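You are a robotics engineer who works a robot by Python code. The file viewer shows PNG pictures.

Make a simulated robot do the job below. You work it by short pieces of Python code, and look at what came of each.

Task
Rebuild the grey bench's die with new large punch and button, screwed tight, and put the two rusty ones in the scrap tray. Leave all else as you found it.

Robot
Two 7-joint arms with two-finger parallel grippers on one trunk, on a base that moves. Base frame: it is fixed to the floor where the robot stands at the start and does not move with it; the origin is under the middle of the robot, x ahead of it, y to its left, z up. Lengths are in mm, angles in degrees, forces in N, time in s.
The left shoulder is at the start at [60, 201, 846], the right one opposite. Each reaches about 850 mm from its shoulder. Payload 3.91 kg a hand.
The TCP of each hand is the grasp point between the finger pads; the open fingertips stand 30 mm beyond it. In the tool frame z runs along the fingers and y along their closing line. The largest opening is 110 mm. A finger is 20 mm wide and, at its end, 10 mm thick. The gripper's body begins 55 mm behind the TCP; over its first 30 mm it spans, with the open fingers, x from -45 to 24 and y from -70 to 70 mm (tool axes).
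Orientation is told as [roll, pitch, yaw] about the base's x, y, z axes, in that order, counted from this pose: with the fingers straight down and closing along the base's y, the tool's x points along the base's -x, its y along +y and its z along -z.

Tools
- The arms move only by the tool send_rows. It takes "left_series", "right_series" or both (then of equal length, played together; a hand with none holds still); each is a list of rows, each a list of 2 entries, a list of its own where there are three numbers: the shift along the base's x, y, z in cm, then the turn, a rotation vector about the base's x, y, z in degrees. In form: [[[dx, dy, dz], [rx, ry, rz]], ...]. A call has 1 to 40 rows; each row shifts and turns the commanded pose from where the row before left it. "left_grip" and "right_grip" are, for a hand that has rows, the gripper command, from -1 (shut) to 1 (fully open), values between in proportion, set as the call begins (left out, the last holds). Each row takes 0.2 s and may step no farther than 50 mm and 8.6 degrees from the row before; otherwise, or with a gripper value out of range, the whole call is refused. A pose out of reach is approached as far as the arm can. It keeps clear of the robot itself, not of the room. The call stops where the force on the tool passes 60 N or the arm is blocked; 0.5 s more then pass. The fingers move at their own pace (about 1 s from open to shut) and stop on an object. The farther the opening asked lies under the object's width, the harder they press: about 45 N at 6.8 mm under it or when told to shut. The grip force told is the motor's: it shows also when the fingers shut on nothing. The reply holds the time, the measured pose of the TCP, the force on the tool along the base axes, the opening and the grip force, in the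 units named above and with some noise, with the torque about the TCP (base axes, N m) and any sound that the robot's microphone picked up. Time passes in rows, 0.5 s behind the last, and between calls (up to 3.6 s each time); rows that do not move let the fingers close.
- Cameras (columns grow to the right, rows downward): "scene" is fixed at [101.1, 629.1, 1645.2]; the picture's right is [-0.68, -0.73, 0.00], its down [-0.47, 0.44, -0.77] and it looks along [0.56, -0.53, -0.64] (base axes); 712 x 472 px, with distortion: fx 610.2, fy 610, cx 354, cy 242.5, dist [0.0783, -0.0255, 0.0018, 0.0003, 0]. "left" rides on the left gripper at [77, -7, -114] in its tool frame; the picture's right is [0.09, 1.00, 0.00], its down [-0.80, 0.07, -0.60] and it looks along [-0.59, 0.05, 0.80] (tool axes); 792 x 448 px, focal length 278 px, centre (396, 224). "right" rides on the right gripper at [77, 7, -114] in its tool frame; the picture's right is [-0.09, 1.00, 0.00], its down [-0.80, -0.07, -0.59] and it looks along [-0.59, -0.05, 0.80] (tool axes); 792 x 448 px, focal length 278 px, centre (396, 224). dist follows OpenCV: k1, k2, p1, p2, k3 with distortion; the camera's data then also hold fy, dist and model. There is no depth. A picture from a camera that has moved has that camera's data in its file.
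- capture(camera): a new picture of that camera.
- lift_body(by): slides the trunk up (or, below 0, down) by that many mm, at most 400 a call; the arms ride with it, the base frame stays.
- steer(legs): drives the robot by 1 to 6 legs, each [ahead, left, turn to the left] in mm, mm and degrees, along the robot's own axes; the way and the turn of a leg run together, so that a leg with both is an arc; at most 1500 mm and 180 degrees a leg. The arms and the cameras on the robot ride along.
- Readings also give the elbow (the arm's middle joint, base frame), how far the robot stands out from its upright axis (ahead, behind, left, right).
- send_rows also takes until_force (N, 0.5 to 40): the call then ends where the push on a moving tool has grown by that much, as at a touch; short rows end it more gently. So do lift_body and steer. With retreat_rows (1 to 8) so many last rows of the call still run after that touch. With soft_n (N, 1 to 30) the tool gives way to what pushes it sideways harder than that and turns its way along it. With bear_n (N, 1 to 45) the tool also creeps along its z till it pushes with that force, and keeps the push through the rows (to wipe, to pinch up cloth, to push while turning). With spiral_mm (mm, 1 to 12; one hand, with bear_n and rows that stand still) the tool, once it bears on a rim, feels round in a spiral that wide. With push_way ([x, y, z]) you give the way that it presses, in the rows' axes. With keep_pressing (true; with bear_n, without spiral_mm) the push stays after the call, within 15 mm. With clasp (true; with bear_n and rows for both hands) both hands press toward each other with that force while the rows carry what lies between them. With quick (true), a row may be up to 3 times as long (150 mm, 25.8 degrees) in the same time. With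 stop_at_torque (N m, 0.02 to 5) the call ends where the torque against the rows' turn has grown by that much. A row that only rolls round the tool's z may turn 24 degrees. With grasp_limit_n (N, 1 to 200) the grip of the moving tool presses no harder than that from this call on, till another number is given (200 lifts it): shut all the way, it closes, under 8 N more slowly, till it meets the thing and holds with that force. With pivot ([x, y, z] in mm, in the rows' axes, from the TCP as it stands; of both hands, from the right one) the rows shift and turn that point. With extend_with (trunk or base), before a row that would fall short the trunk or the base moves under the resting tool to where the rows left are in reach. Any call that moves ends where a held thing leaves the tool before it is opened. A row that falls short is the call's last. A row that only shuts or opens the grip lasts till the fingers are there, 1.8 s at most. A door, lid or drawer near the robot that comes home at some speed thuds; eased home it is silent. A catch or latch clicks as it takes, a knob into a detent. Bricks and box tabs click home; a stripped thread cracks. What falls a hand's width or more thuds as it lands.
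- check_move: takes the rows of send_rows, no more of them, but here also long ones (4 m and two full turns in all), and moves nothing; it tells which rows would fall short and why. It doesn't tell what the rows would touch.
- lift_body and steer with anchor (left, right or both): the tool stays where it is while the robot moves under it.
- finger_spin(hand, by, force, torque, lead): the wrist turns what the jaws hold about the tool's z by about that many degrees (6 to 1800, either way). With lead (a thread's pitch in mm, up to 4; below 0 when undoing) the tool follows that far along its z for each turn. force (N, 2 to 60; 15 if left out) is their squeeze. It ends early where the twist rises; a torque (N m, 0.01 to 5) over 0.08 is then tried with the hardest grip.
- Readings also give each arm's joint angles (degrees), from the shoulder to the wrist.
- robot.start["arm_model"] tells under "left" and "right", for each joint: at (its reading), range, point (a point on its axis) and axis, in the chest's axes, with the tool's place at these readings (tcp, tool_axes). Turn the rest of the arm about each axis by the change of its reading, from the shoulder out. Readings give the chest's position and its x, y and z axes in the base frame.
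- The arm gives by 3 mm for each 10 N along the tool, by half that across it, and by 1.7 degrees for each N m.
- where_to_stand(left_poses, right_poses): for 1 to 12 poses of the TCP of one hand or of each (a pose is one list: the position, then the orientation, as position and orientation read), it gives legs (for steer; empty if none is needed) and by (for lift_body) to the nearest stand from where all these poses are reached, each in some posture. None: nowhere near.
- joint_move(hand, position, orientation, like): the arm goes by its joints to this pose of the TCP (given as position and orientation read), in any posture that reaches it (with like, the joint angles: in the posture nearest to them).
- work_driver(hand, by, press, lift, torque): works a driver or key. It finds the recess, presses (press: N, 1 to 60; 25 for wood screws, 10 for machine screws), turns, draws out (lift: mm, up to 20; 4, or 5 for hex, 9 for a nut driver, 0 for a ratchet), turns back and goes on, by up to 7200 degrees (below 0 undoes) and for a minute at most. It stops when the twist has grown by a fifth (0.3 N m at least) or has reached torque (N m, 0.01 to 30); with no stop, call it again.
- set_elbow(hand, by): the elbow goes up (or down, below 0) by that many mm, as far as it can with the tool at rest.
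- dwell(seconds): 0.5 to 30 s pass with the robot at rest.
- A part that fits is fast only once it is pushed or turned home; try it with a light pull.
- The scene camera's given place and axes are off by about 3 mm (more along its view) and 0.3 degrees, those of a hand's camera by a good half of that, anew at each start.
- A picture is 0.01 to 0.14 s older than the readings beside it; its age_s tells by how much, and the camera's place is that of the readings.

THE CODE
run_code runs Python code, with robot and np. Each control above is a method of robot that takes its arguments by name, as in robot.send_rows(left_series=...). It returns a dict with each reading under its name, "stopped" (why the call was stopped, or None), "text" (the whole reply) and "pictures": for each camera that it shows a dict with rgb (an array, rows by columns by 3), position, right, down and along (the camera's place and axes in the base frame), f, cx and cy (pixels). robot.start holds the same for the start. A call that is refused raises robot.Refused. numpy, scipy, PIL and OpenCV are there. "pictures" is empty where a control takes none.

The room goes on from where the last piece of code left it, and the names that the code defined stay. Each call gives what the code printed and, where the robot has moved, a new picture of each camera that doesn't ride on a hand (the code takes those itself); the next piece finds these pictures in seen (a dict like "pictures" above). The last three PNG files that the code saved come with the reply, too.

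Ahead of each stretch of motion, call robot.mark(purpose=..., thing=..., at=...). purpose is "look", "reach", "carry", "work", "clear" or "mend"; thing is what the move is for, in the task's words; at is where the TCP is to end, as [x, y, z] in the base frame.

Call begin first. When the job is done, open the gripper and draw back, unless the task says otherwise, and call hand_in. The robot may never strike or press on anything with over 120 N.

Request:
begin()

```text
The code runs in /workdir/runs/start0.
t: 0.0
left_position: [297.7, 410.5, 1088.4]
left_orientation: [-0.1, 0.1, 0.0]
left_contact_force: [0.1, 0.5, 0.1]
left_ft_torque: [0.0, -0.03, 0.0]
left_grip_width: 109.9
left_grasp_force: 0.2
left_joint angles: [12.5, -5.1, 2.1, 65.0, -21.6, 114.7, -20.5]
left_elbow: [30.2, 311.1, 1164.0]
right_position: [309.4, 1.8, 1078.0]
right_orientation: [0.0, 0.0, 0.0]
right_contact_force: [0.2, -1.0, -0.6]
right_ft_torque: [0.01, 0.03, 0.03]
right_grip_width: 110.1
right_grasp_force: 0.0
right_joint angles: [-47.8, 19.2, 9.1, 66.9, -14.8, 110.5, 53.6]
right_elbow: [135.6, -232.4, 1172.5]
trunk travel left (down, up): [-290.0, 300.0]
robot x, y, heading: [-1.4, 2.4, 0.2]
stands out: [361.0, 287.0, 481.0, 312.0]
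chest position: [1.2, 0.6, 846.2]
chest axes: [[1.0, 0.0, -0.0009], [0.0, 1.0, -0.0008], [0.0009, 0.0008, 1.0]]
at 0 s; pictures: scene
```

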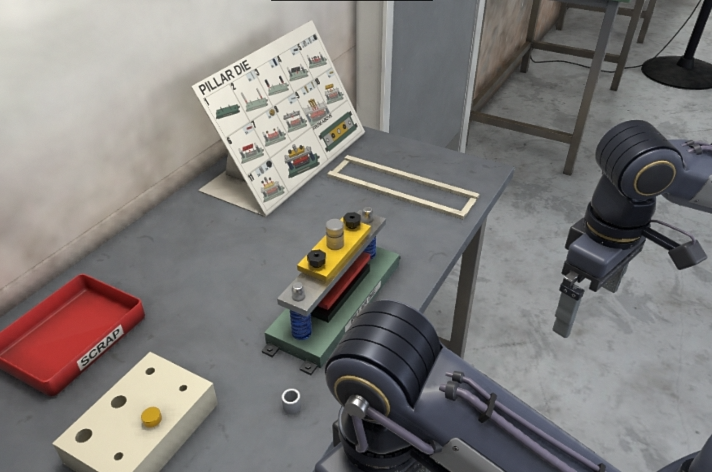

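```python
from PIL import Image
import cv2, json
print(robot.start.keys())
print(robot.start['arm_model'])
def save(p,name,scale=1,crop=None):
    im=Image.fromarray(p['rgb'])
    if crop: im=im.crop(crop)
    if scale!=1: im=im.resize((int(im.width*scale),int(im.height*scale)),Image.LANCZOS)
    im.save(name)
P={}
for c in ['scene','left','right']:
    r=robot.capture(camera=c)
    P[c]=r['pictures'][c]
    print(c,{k:v for k,v in P[c].items() if k!='rgb'})
save(P['scene'],'s.png',2.5)
save(P['left'],'l.png',2)
save(P['right'],'r.png',2)
```

```text
dict_keys(['stopped', 'text', 't', 'left_position', 'left_orientation', 'left_contact_force', 'left_ft_torque', 'left_grip_width', 'left_grasp_force', 'left_joint angles', 'left_elbow', 'right_position', 'right_orientation', 'right_contact_force', 'right_ft_torque', 'right_grip_width', 'right_grasp_force', 'right_joint angles', 'right_elbow', 'trunk travel left (down, up)', 'robot x, y, heading', 'stands out', 'chest position', 'chest axes', 'pictures', 'arm_model'])
{'left': {'at': [12.54, -5.14, 2.1, 65.02, -21.58, 114.71, -20.49], 'range': [[-129.0, 129.0], [-84.0, 118.0], [-147.0, 147.0], [2.0, 152.0], [-164.0, 164.0], [-115.0, 115.0], [-172.0, 172.0]], 'point': [[59.3, 145.7, -150.8], [59.2, 200.7, 0.4], [50.2, 233.4, 96.0], [29.4, 309.7, 319.0], [114.3, 341.4, 360.8], [294.8, 408.8, 449.7], [294.8, 408.9, 379.7]], 'axis': [[-0.0009, 0.3421, 0.9397], [-0.2169, 0.9172, -0.3342], [0.0883, -0.3225, -0.9425], [-0.1811, 0.9252, -0.3336], [-0.8506, -0.3176, -0.419], [-0.35, 0.9368, 0.0004], [-0.0009, -0.0008, 1.0]], 'slides': [False, False, False, False, False, False, False], 'tcp': [294.9, 409.0, 244.7], 'tool_axes': [[-1.0, 0.0, -0.0009], [0.0, 1.0, 0.0008], [0.0009, 0.0008, -1.0]]}, 'right': {'at': [-47.8, 19.16, 9.09, 66.89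, -14.78, 110.52, 53.62], 'range': [[-129.0, 129.0], [-84.0, 118.0], [-147.0, 147.0], [2.0, 152.0], [-164.0, 164.0], [-115.0, 115.0], [-172.0, 172.0]], 'point': [[59.3, -146.8, -151.0], [59.2, -202.1, 0.1], [81.5, -211.9, 98.6], [133.4, -234.6, 328.3], [188.8, -159.4, 363.6], [306.5, 0.4, 438.5], [306.7, 0.5, 368.5]], 'axis': [[0.0009, 0.3437, -0.9391], [-0.7411, 0.6308, 0.2301], [0.2196, -0.0963, 0.9709], [-0.832, 0.5012, 0.2379], [0.5548, 0.7532, 0.3534], [-0.805, 0.5933, -0.0008], [0.0025, 0.002, -1.0]], 'slides': [False, False, False, False, False, False, False], 'tcp': [307.0, 0.8, 233.5], 'tool_axes': [[-1.0, 0.0002, -0.0025], [0.0002, 1.0, 0.002], [0.0025, 0.002, -1.0]]}}
scene {'position': array([ 101.1,  629.1, 1645.2]), 'right': array([-0.684 , -0.7294,  0.    ]), 'down': array([-0.4657,  0.4368, -0.7696]), 'along': array([ 0.5614, -0.5265, -0.6385]), 'f': 610.2, 'cx': 354.0, 'cy': 242.5, 'fy': 610.0, 'dist': array([ 0.0783, -0.0255,  0.0018,  0.0003,  0.    ]), 'model': 'radial', 'age_s': 0.031}
left {'position': array([ 220. ,  403.3, 1203. ]), 'right': array([-8.800e-02,  9.961e-01, -3.000e-04]), 'down': array([0.8021, 0.071 , 0.5931]), 'along': array([ 0.5908,  0.0519, -0.8051]), 'f': 277.7, 'cx': 396.0, 'cy': 224.0, 'age_s': 0.038}
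right {'position': array([ 232.6,    8.4, 1192.5]), 'right': array([0.0856, 0.9963, 0.0014]), 'down': array([ 0.8011, -0.0697,  0.5945]), 'along': array([ 0.5924, -0.0498, -0.8041]), 'f': 277.7, 'cx': 396.0, 'cy': 224.0, 'age_s': 0.027}
at 0 s; pictures: s.png, l.png, r.png
```

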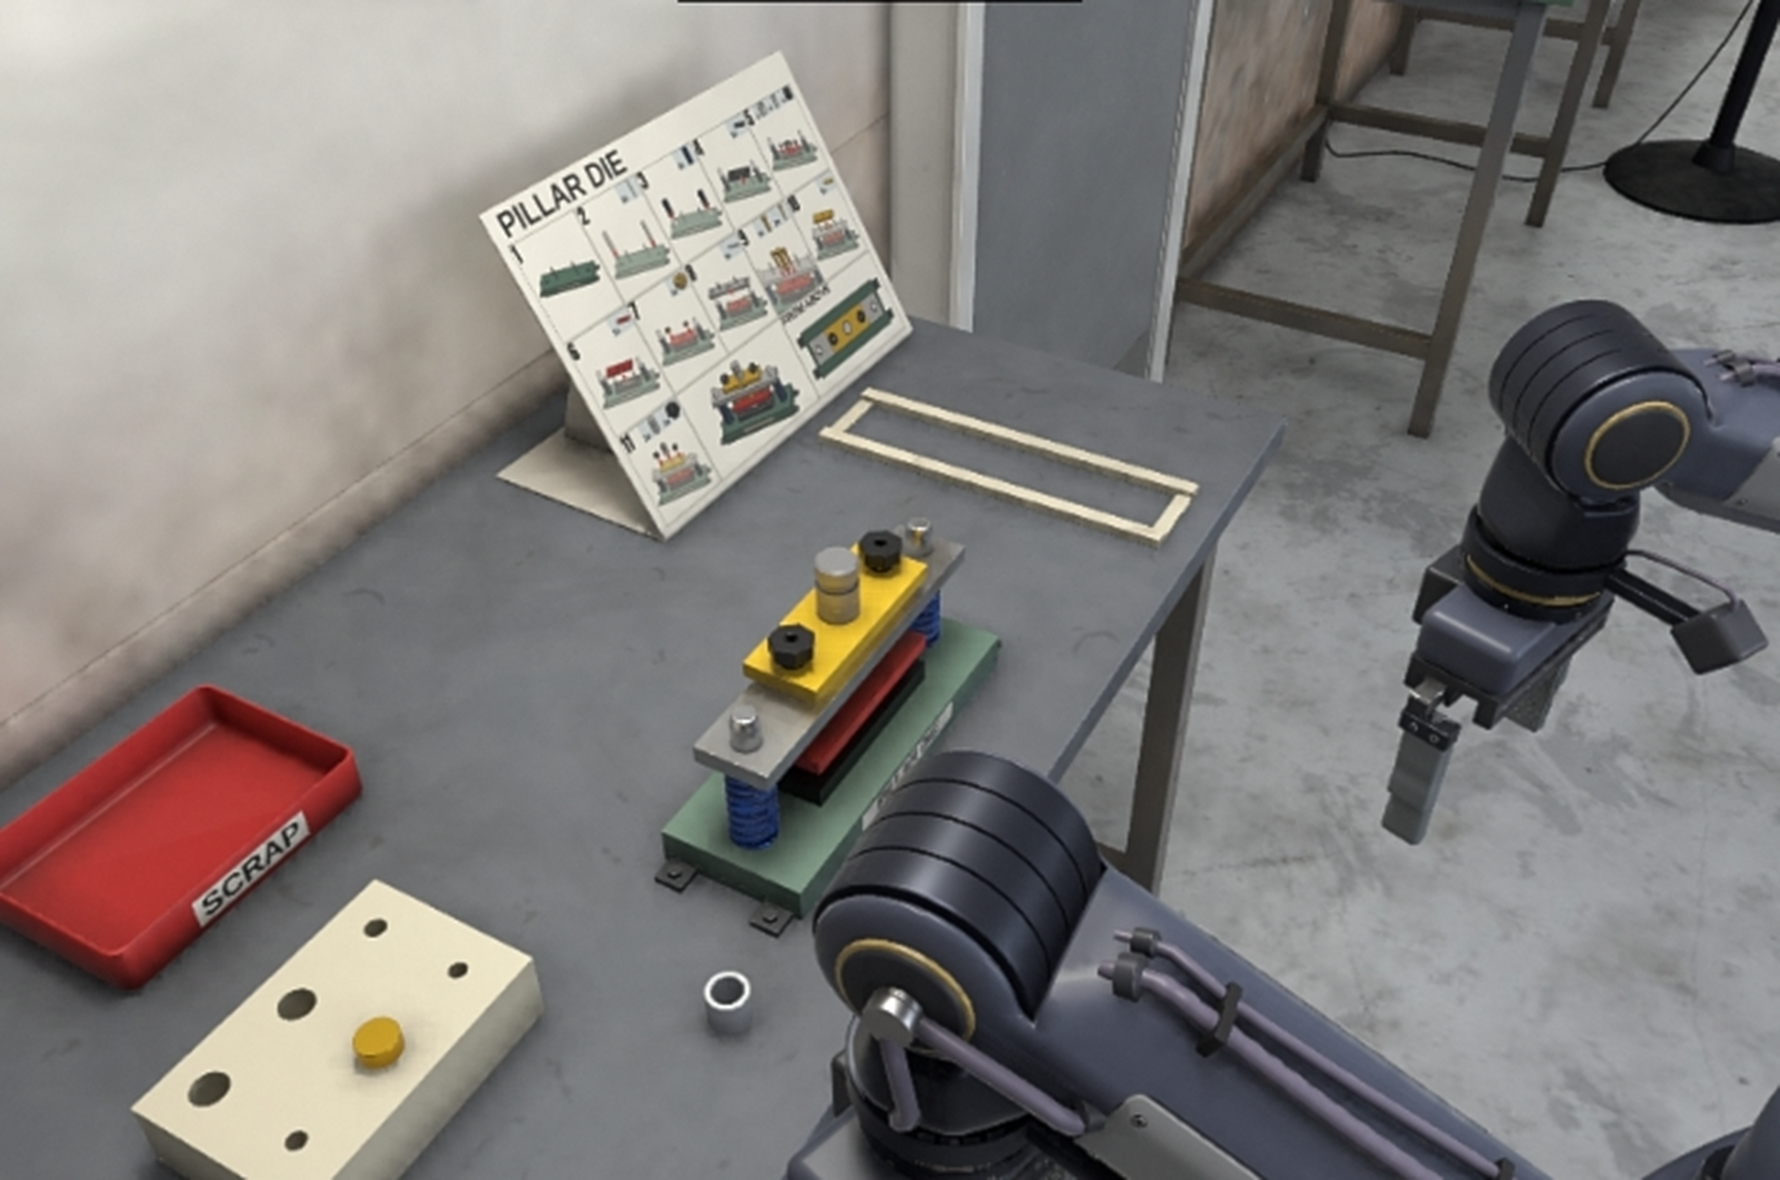

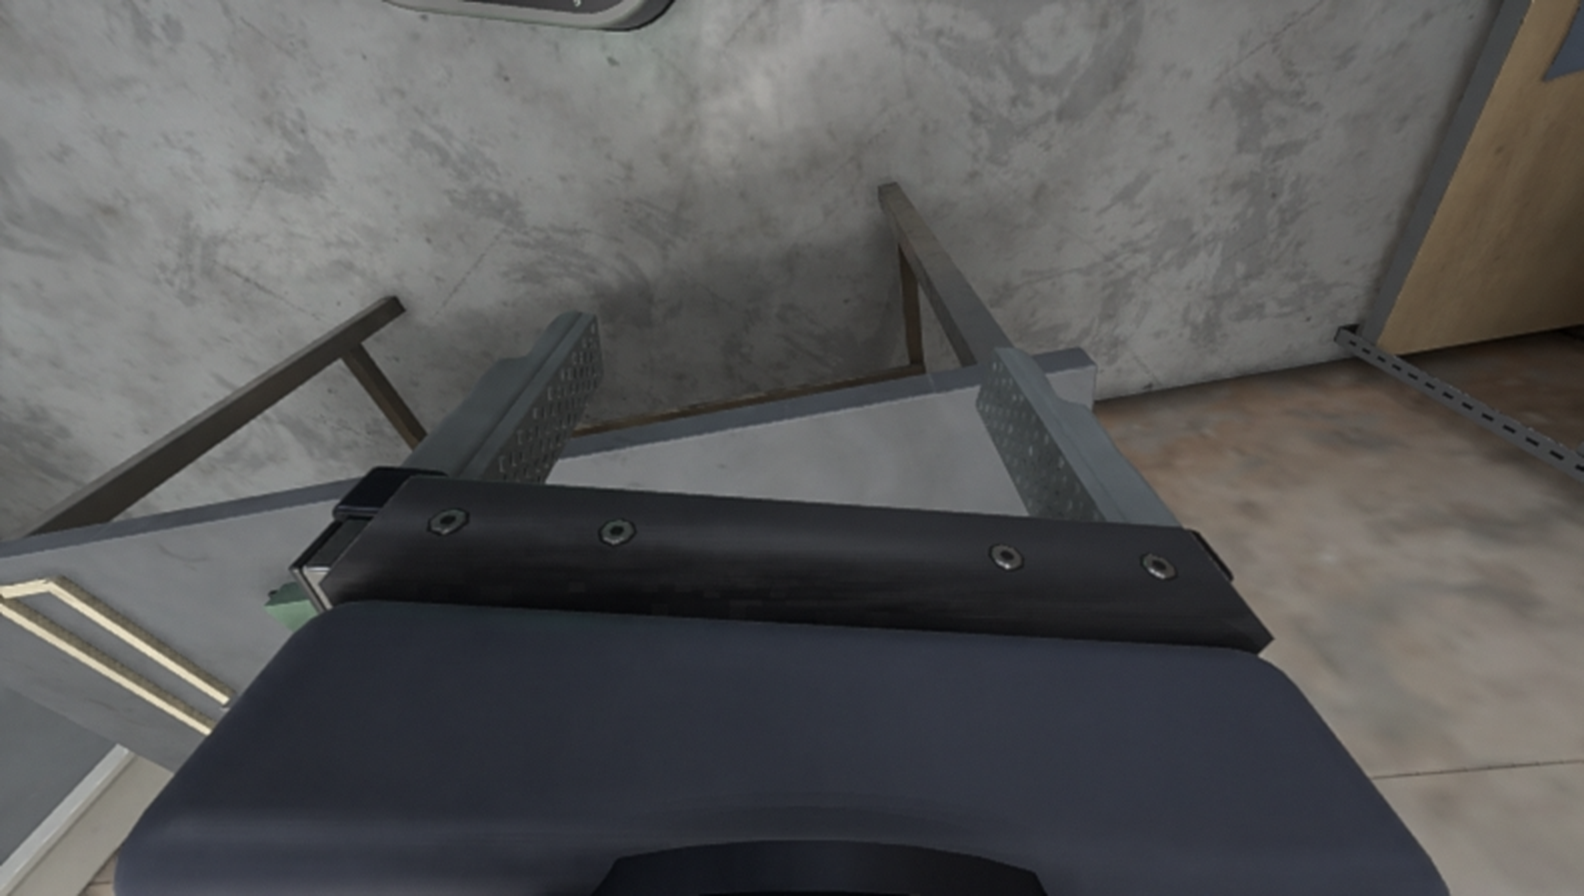

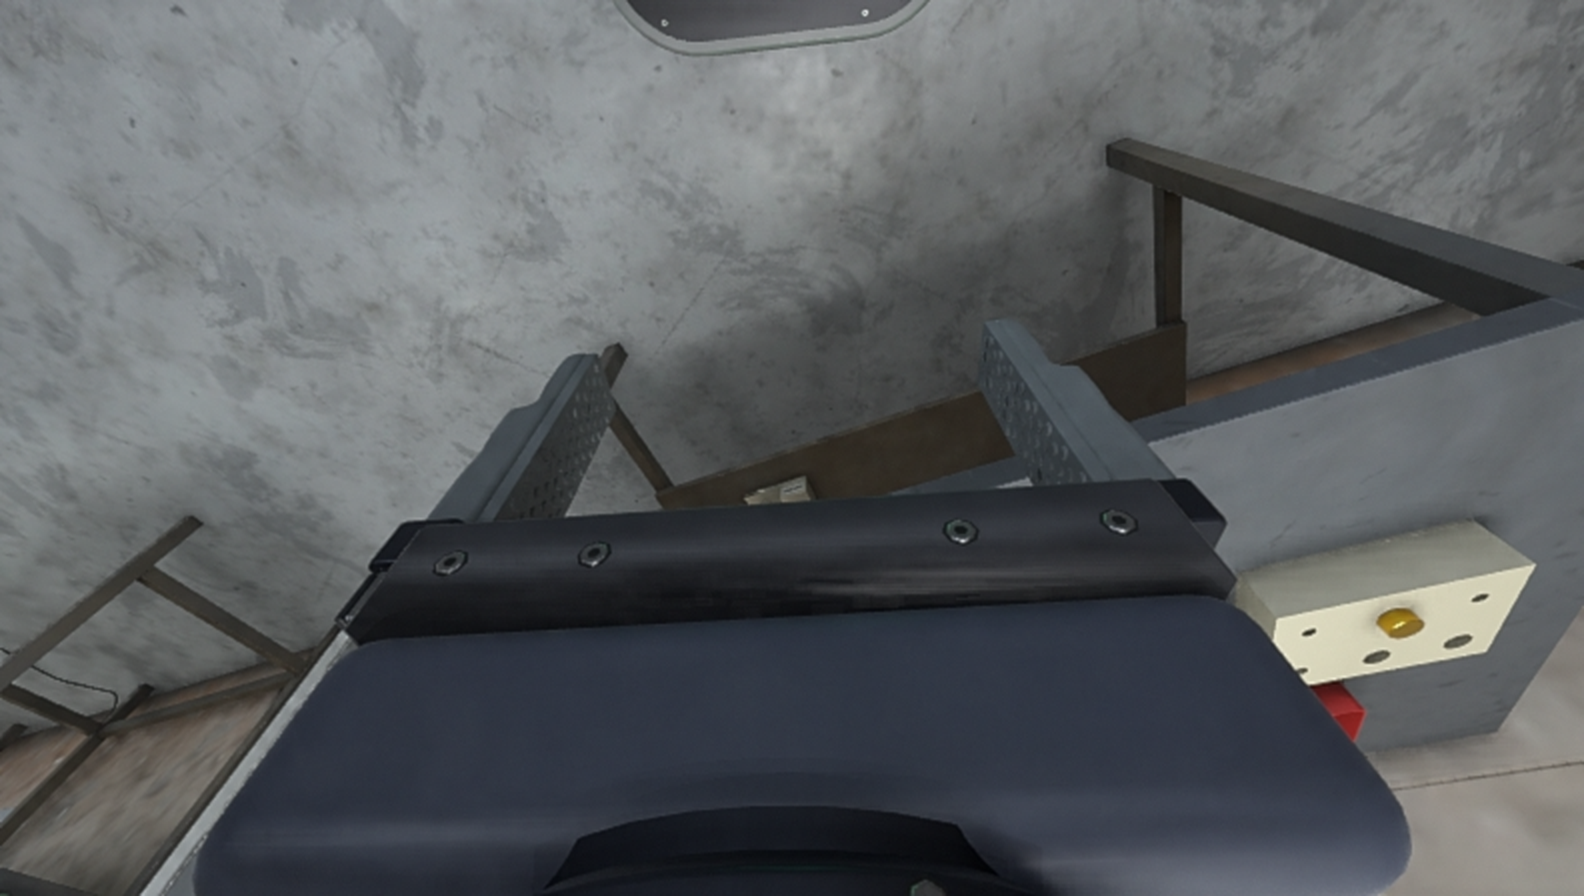

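```python
def avg(cam,n=8):
    ims=[]
    for i in range(n):
        p=robot.capture(camera=cam)['pictures'][cam]
        ims.append(p['rgb'].astype(np.float32))
    q=dict(p); q['rgb']=np.clip(np.mean(ims,0)+0.5,0,255).astype(np.uint8); q['flt']=np.mean(ims,0)
    return q
S0=avg('scene',12)
save(S0,'a.png',7,(185,10,375,220))
save(S0,'b.png',8,(250,190,420,385))
# rectify chart
src=np.float32([[480,216],[779,51],[912,331],[666,540]])/2.5
dst=np.float32([[0,0],[1600,0],[1600,1150],[0,1150]])
H=cv2.getPerspectiveTransform(src-0.3,dst)
Image.fromarray(cv2.warpPerspective(S0['rgb'],H,(1600,1150),flags=cv2.INTER_LANCZOS4)).save('c.png')
```

```text
at 0 s; pictures: a.png, b.png, c.png
```

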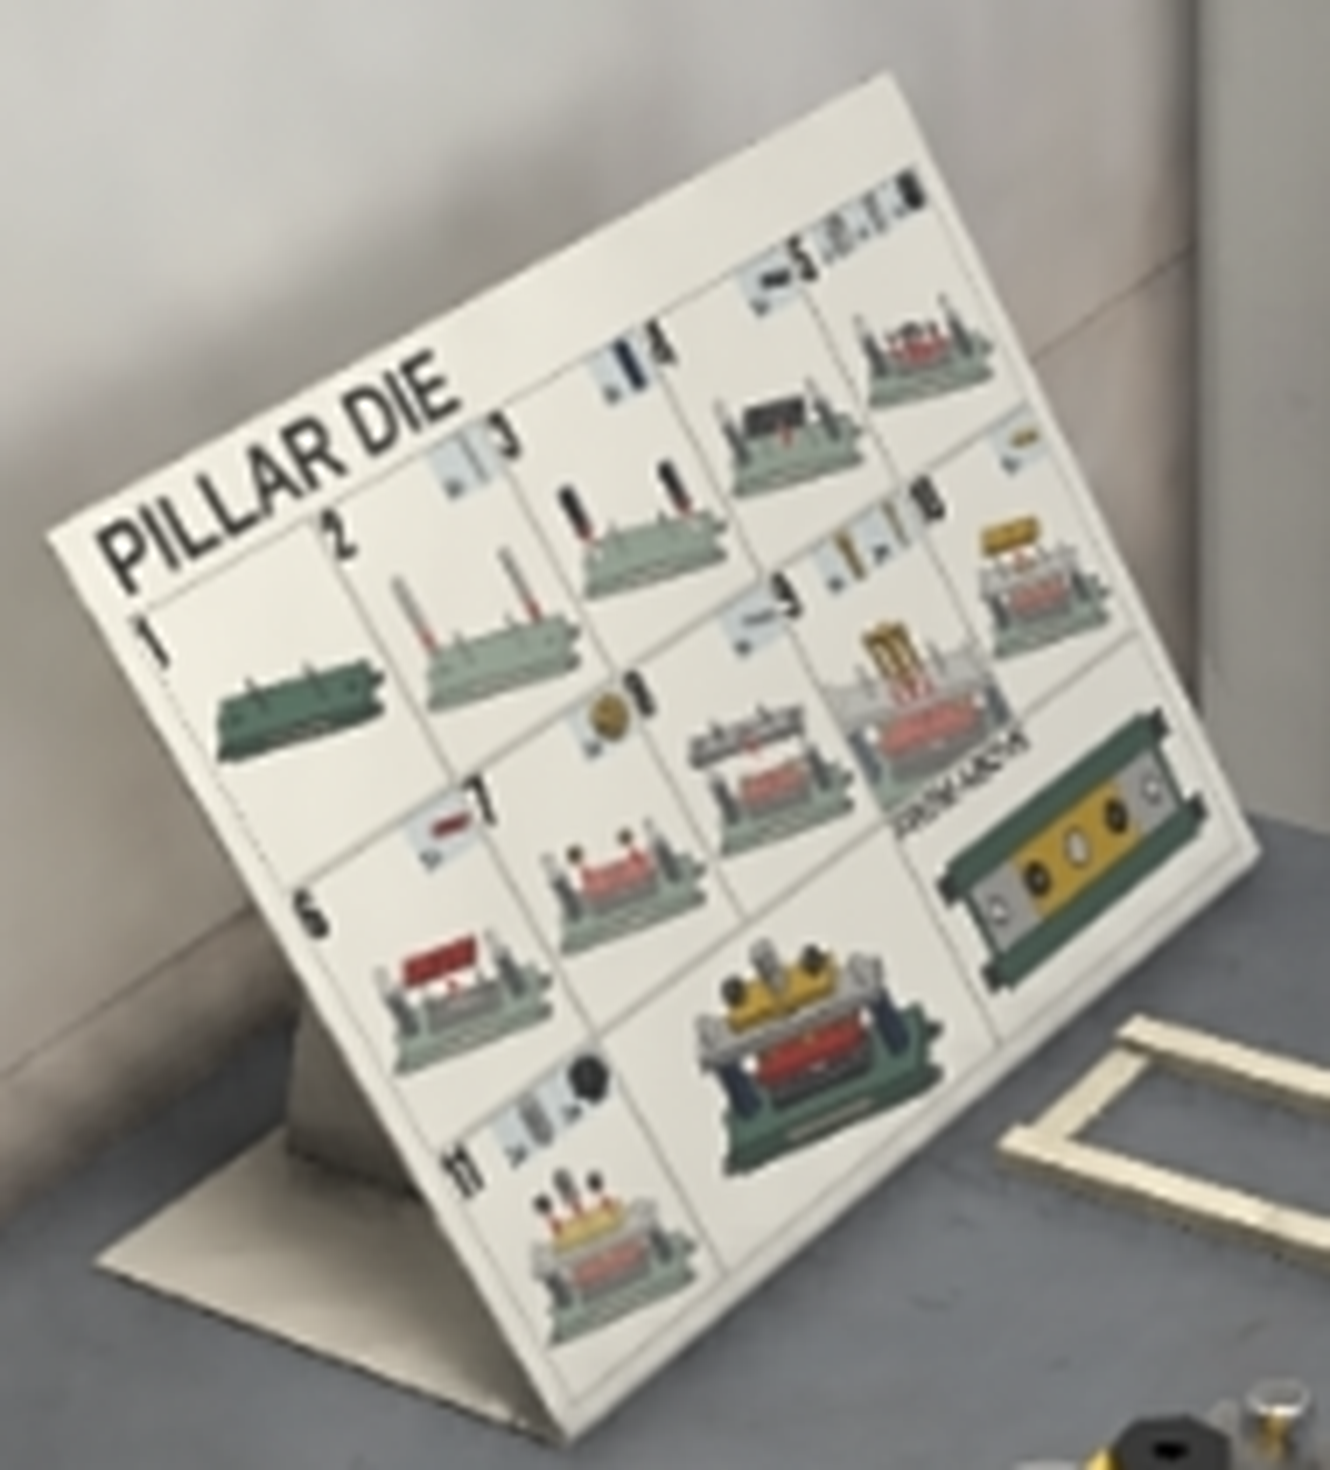

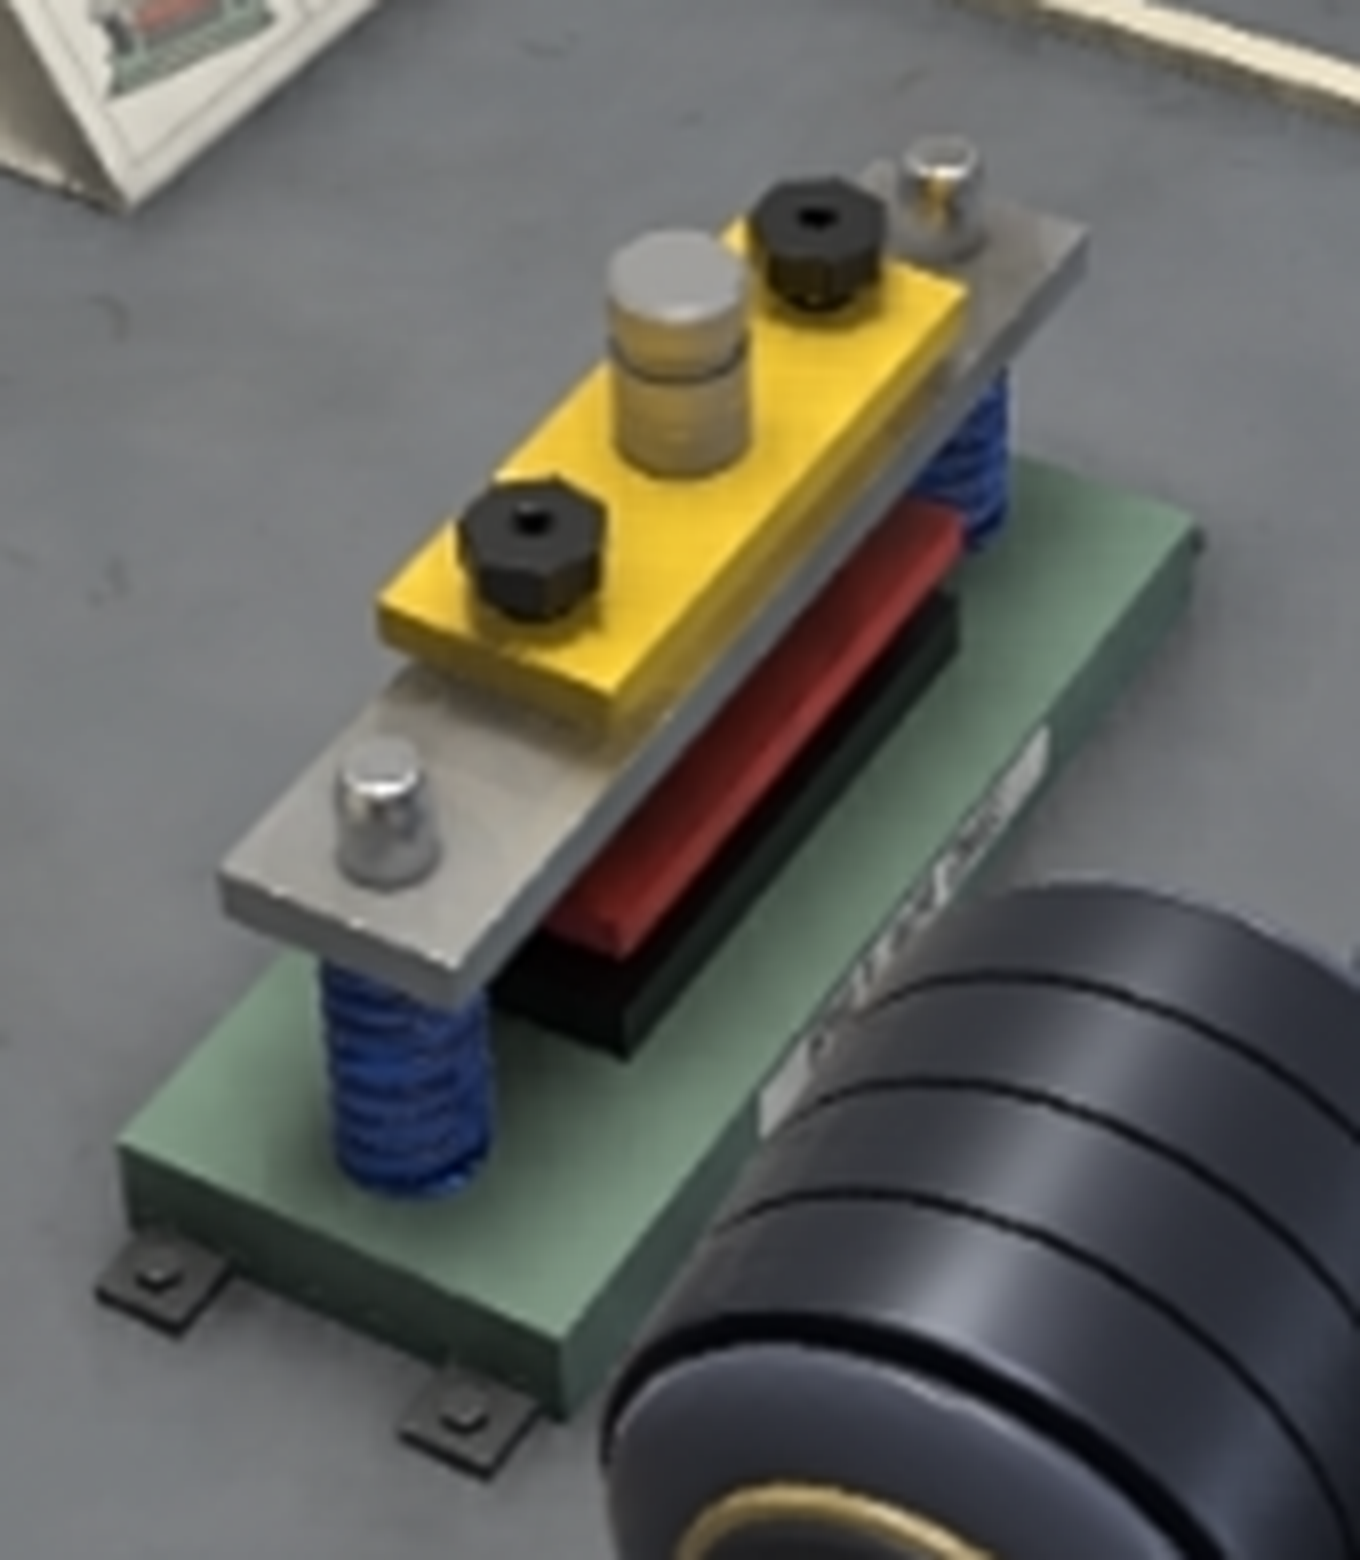

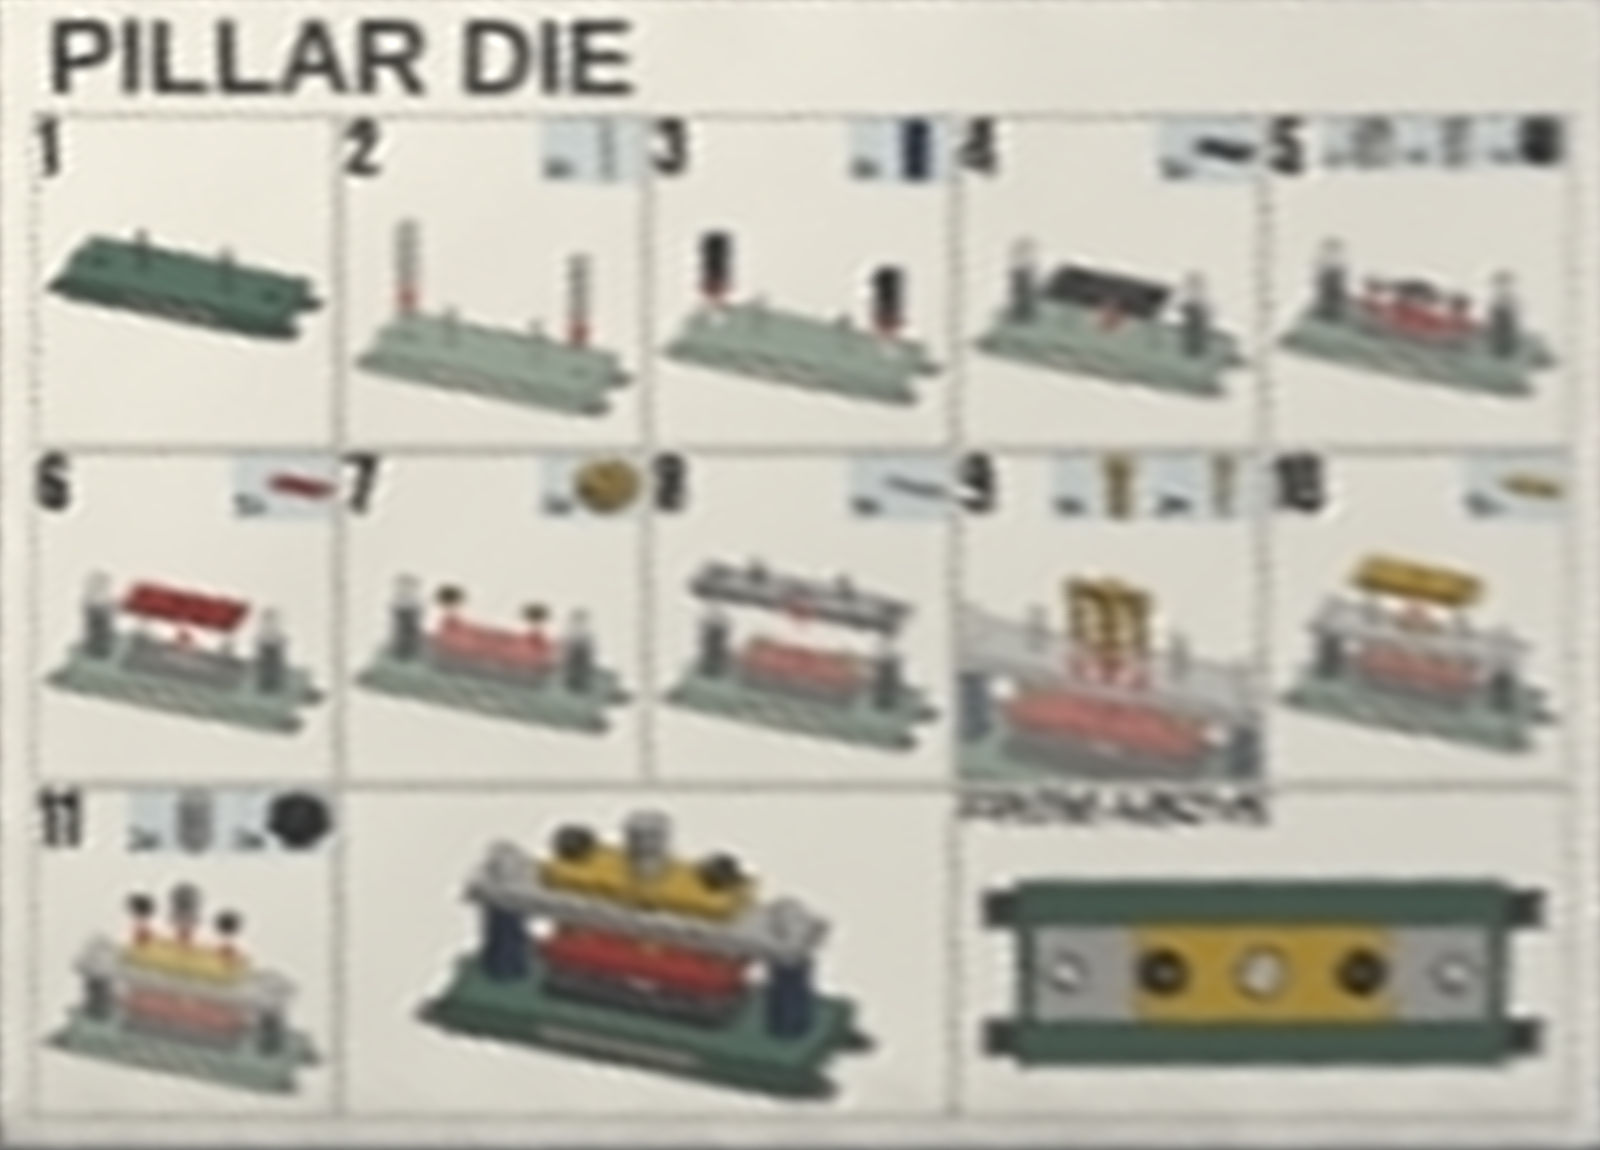

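```python
from scipy.spatial.transform import Rotation as Rot
from scipy.optimize import least_squares
np.set_printoptions(precision=1,suppress=True,linewidth=160)
def camR(p):
    R=np.array([p['right'],p['down'],p['along']],float)
    u,s,vt=np.linalg.svd(R); return u@vt
def ray(p,u,v):
    K=np.array([[p['f'],0,p['cx']],[0,p.get('fy',p['f']),p['cy']],[0,0,1]],float)
    d=np.array(p.get('dist',np.zeros(5)),float)
    x,y=cv2.undistortPoints(np.array([[[u,v]]],float),K,d)[0,0]
    r=camR(p).T@np.array([x,y,1.]); return np.array(p['position'],float),r/np.linalg.norm(r)
def proj(p,X):
    X=np.atleast_2d(np.array(X,float))
    c=(X-np.array(p['position']))@camR(p).T
    x=c[:,0]/c[:,2]; y=c[:,1]/c[:,2]
    if 'dist' in p:
        k1,k2,p1,p2,k3=p['dist']; r2=x*x+y*y; g=1+k1*r2+k2*r2*r2+k3*r2**3
        x,y=x*g+2*p1*x*y+p2*(r2+2*x*x), y*g+p1*(r2+2*y*y)+2*p2*x*y
    return np.stack([p['f']*x+p['cx'],p.get('fy',p['f'])*y+p['cy']],1)
def onz(p,u,v,z):
    o,r=ray(p,u,v); return o+r*(z-o[2])/r[2]
def tri(obs):
    A=np.zeros((3,3));b=np.zeros(3);rs=[]
    for p,u,v in obs:
        o,r=ray(p,u,v); M=np.eye(3)-np.outer(r,r); A+=M;b+=M@o; rs.append((o,r))
    X=np.linalg.solve(A,b)
    return X,[round(float(np.linalg.norm(np.cross(X-o,r))),1) for o,r in rs]
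L0=avg('left',6);R0=avg('right',6)
def sc(u,v,s=2.5,o=(0,0)): return (u/s+o[0]-0.5,v/s+o[1]-0.5)
print('punch head',tri([(S0,*sc(378,1037)),(R0,*sc(1403,624,2))]))
print('rack corner',tri([(S0,*sc(533,958)),(R0,*sc(1277,618,2))]))
print('rack hole',tri([(S0,*sc(458,970)),(R0,*sc(1309,632,2))]))
print('rack hole',tri([(S0,*sc(296,1140)),(R0,*sc(1480,597,2))]))
print('rack hole',tri([(S0,*sc(209,1088)),(R0,*sc(1458,641,2))]))
print('rack hole',tri([(S0,*sc(296,1003)),(R0,*sc(1377,657,2))]))
print('rack corner',tri([(S0,*sc(133,1108)),(R0,*sc(1487,651,2))]))
print('frame',tri([(S0,*sc(1197,487)),(L0,*sc(-5,590,2))]), tri([(S0,*sc(1158,540)),(L0,*sc(53,577,2))]))
print('base corner',tri([(S0,*sc(1000,640)),(L0,*sc(266,606,2))]))
save(L0,'a.png',6,(0,250,200,420))
save(R0,'b.png',6,(590,230,792,400))
```

```text
punch head (array([670.9, 485.4, 905.7]), [0.4, 0.4])
rack corner (array([666.8, 389.4, 894.9]), [0.9, 0.9])
rack hole (array([690.1, 426.1, 894.9]), [0.9, 0.9])
rack hole (array([652.5, 545.4, 895.1]), [0.8, 0.8])
rack hole (array([714.9, 564.8, 895.3]), [0.9, 0.9])
rack hole (array([734. , 505.3, 895.5]), [1.0, 1.0])
rack corner (array([731.4, 599. , 896. ]), [1.4, 1.4])
frame (array([ 748.5, -374.2,  828.7]), [2.1, 2.1]) (array([ 708.5, -273.8,  841.1]), [6.8, 6.8])
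base corner (array([693. , -51.1, 869. ]), [3.0, 3.0])
at 0 s; pictures: a.png, b.png
```

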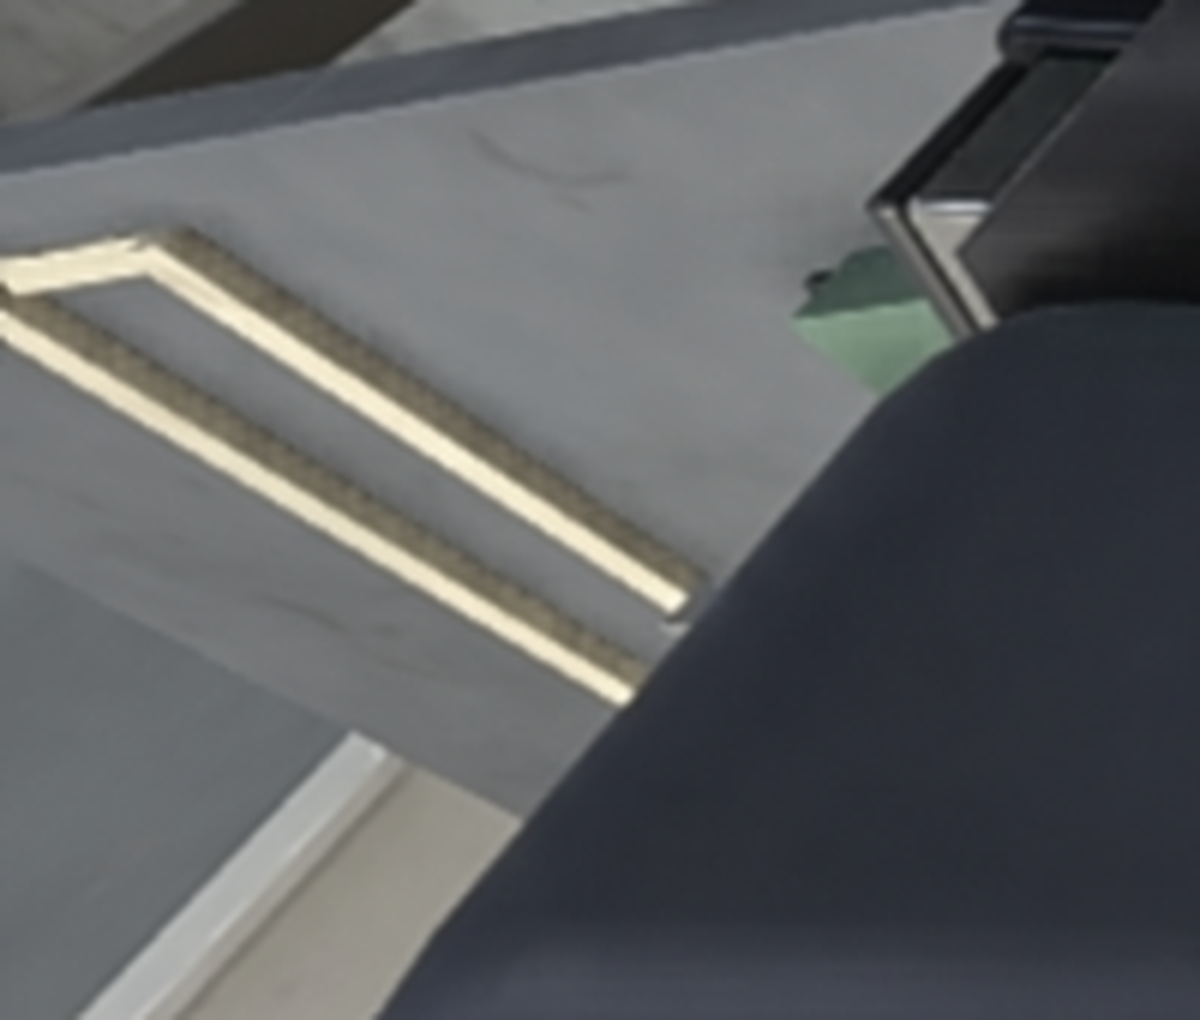

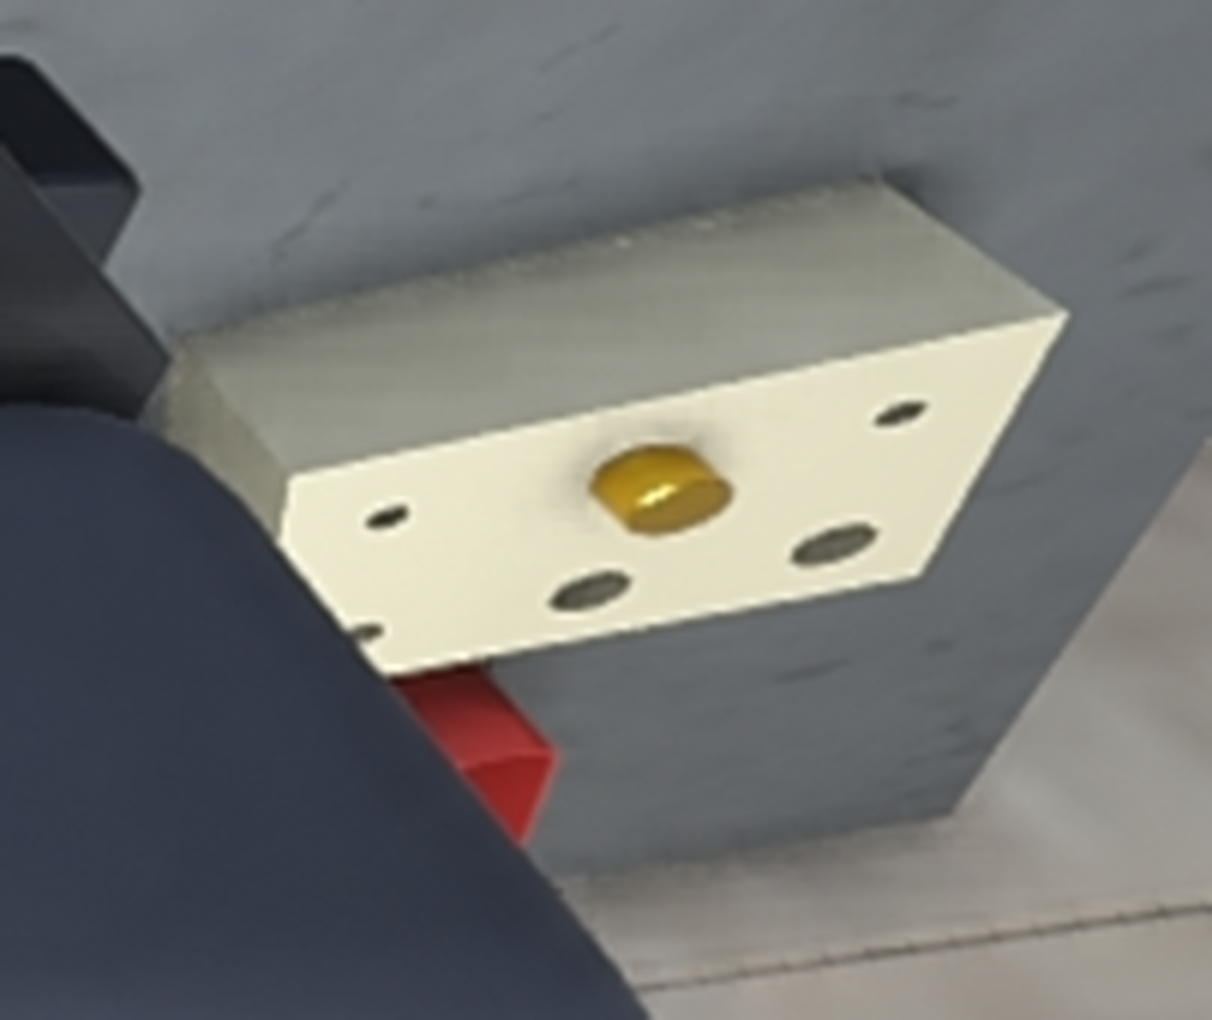

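```python
def hgt(p,u,v,xy):
    o,r=ray(p,u,v); t=np.dot(np.array(xy)-o[:2],r[:2])/np.dot(r[:2],r[:2]); X=o+r*t; return X
# rack height from right cam
c=onz(R0,*sc(1068,314,6,(590,230)),895.3); print('rack top corner',c, 'bottom',hgt(R0,*sc(882,176,6,(590,230)),c[:2]))
print('frame',tri([(S0,*sc(1158,537)),(L0,*sc(135,238,6,(0,250)))]))
for ZB in [836]:
  for n,(u,v) in dict(benchcorner=(1284,420),benchedge=(1053,770),back=(915,315),backL=(0,785),frame1=(1158,545),frame2=(1197,492),frame3=(822,437),frame4=(868,394),button=(728,1018),chartL=(666,540),chartR=(912,331),chartback=(497,474),tray1=(133,990),tray2=(360,795)).items():
    print(n,onz(S0,*sc(u,v),ZB))
  o=(250,190)
  b=onz(S0,*sc(562,1420,8,o),ZB); print('base bottom corner',b,hgt(S0,*sc(562,1338,8,o),b[:2]))
  zt=hgt(S0,*sc(562,1338,8,o),b[:2])[2]
  cs=[onz(S0,*sc(u,v,8,o),zt) for u,v in [(562,1338),(120,1142),(1197,518)]]
  print(cs,np.linalg.norm(cs[1]-cs[0]),np.linalg.norm(cs[2]-cs[0]))
  ctr=(cs[1]+cs[2])/2; ax=(cs[0]-cs[2]); ax/=np.linalg.norm(ax); print(ctr,ax*100,np.degrees(np.arctan2(-ax[0],ax[1])))
  nrm=np.array([ax[1],-ax[0],0])
  def onplane(p,u,v,off=0):
    o_,r=ray(p,u,v); t=(np.dot(ctr-o_,nrm)+off)/np.dot(r,nrm); X=o_+r*t; return X,round(float(np.dot(X-ctr,ax)),1)
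  for n,(u,v) in dict(shanktop=(676,272),knobL=(533,520),knobR=(818,217),pilL=(381,762),pilR=(938,160),springLbot=(412,1140),pilLplate=(388,845),shankbot=(683,430)).items():
    print(n,onplane(S0,*sc(u,v,8,o)))
```

```text
rack top corner [615.4 564.1 895.3] bottom [614.3 564.9 844.3]
frame (array([ 705. , -270.5,  847.8]), [8.1, 8.1])
benchcorner [ 756.8 -514.   836. ]
benchedge [592.4   0.4 836. ]
back [1151.7 -398.7  836. ]
backL [1101.6  558.9  836. ]
frame1 [ 712.9 -269.4  836. ]
frame2 [ 739.3 -357.4  836. ]
frame3 [1041.7 -168.5  836. ]
frame4 [1068.7 -253.3  836. ]
button [587.6 308.3 836. ]
chartL [1012.3   39.2  836. ]
chartR [1129.2 -372.4  836. ]
chartback [1199.7   91.8  836. ]
tray1 [862.3 563.8 836. ]
tray2 [917.5 381.2 836. ]
base bottom corner [615.2 225.  836. ] [614.7 224.3 861.9]
[array([614.7, 224.3, 861.9]), array([719.5, 258. , 861.9]), array([702.8, -56.7, 861.9])] 110.15363223101612 294.4759414967264
[711.2 100.7 861.9] [-29.9  95.4   0. ] 17.420175081588255
shanktop (array([ 710.3,  103.6, 1019.5]), 3.0)
knobL (array([693. , 158.7, 994.7]), 60.8)
knobR (array([728.2,  46.5, 994.3]), -56.8)
pilL (array([675.6, 214. , 974.9]), 118.8)
pilR (array([744.9,  -6.9, 973.7]), -112.8)
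springLbot (array([675.7, 213.8, 864.1]), 118.5)
pilLplate (array([675.6, 213.9, 951.8]), 118.7)
shankbot (array([710.6, 102.5, 975.8]), 1.9)
at 0 s; pictures: none, as the robot has not moved
```

```python
import time,pickle
ST={}
def show(r,keys=None):
    ST.update({k:v for k,v in r.items() if k not in('pictures',)})
    print(r['text'] if keys is None else '')
robot.mark(purpose='reach',thing="the grey bench's die",at=[575,119,1278])
r=robot.lift_body(by=200); print(r['stopped'])
r=robot.steer(legs=[[282,-21,17.3]]); show(r)
L1=avg('left',4);R1=avg('right',4)
save(L1,'l.png',2);save(R1,'r.png',2)
```

```text
None
t: 5.3
left_position: [444.6, 504.1, 1288.9]
left_orientation: [-0.1, 0.2, 17.4]
left_contact_force: [0.1, 0.9, 0.7]
left_ft_torque: [0.03, 0.02, 0.03]
left_grip_width: 109.9
left_grasp_force: 0.0
left_joint angles: [11.3, -5.0, 1.1, 64.9, -21.7, 114.9, -20.4]
left_elbow: [216.5, 331.4, 1363.4]
right_position: [578.0, 118.9, 1278.6]
right_orientation: [0.0, 0.1, 17.4]
right_contact_force: [-0.3, 0.0, -0.6]
right_ft_torque: [0.03, 0.03, 0.05]
right_grip_width: 110.1
right_grasp_force: 0.1
right_joint angles: [-47.5, 19.3, 9.5, 66.7, -14.9, 110.8, 53.7]
right_elbow: [483.7, -157.6, 1371.8]
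trunk travel left (down, up): [-489.0, 101.0]
robot x, y, heading: [282.0, 20.7, 17.2]
stands out: [362.0, 287.0, 481.0, 312.0]
chest position: [284.0, 23.4, 1044.5]
chest axes: [[0.9542, 0.2992, -0.0013], [-0.2992, 0.9542, -0.0008], [0.001, 0.0012, 1.0]]
at 5 s; pictures: scene, l.png, r.png
```

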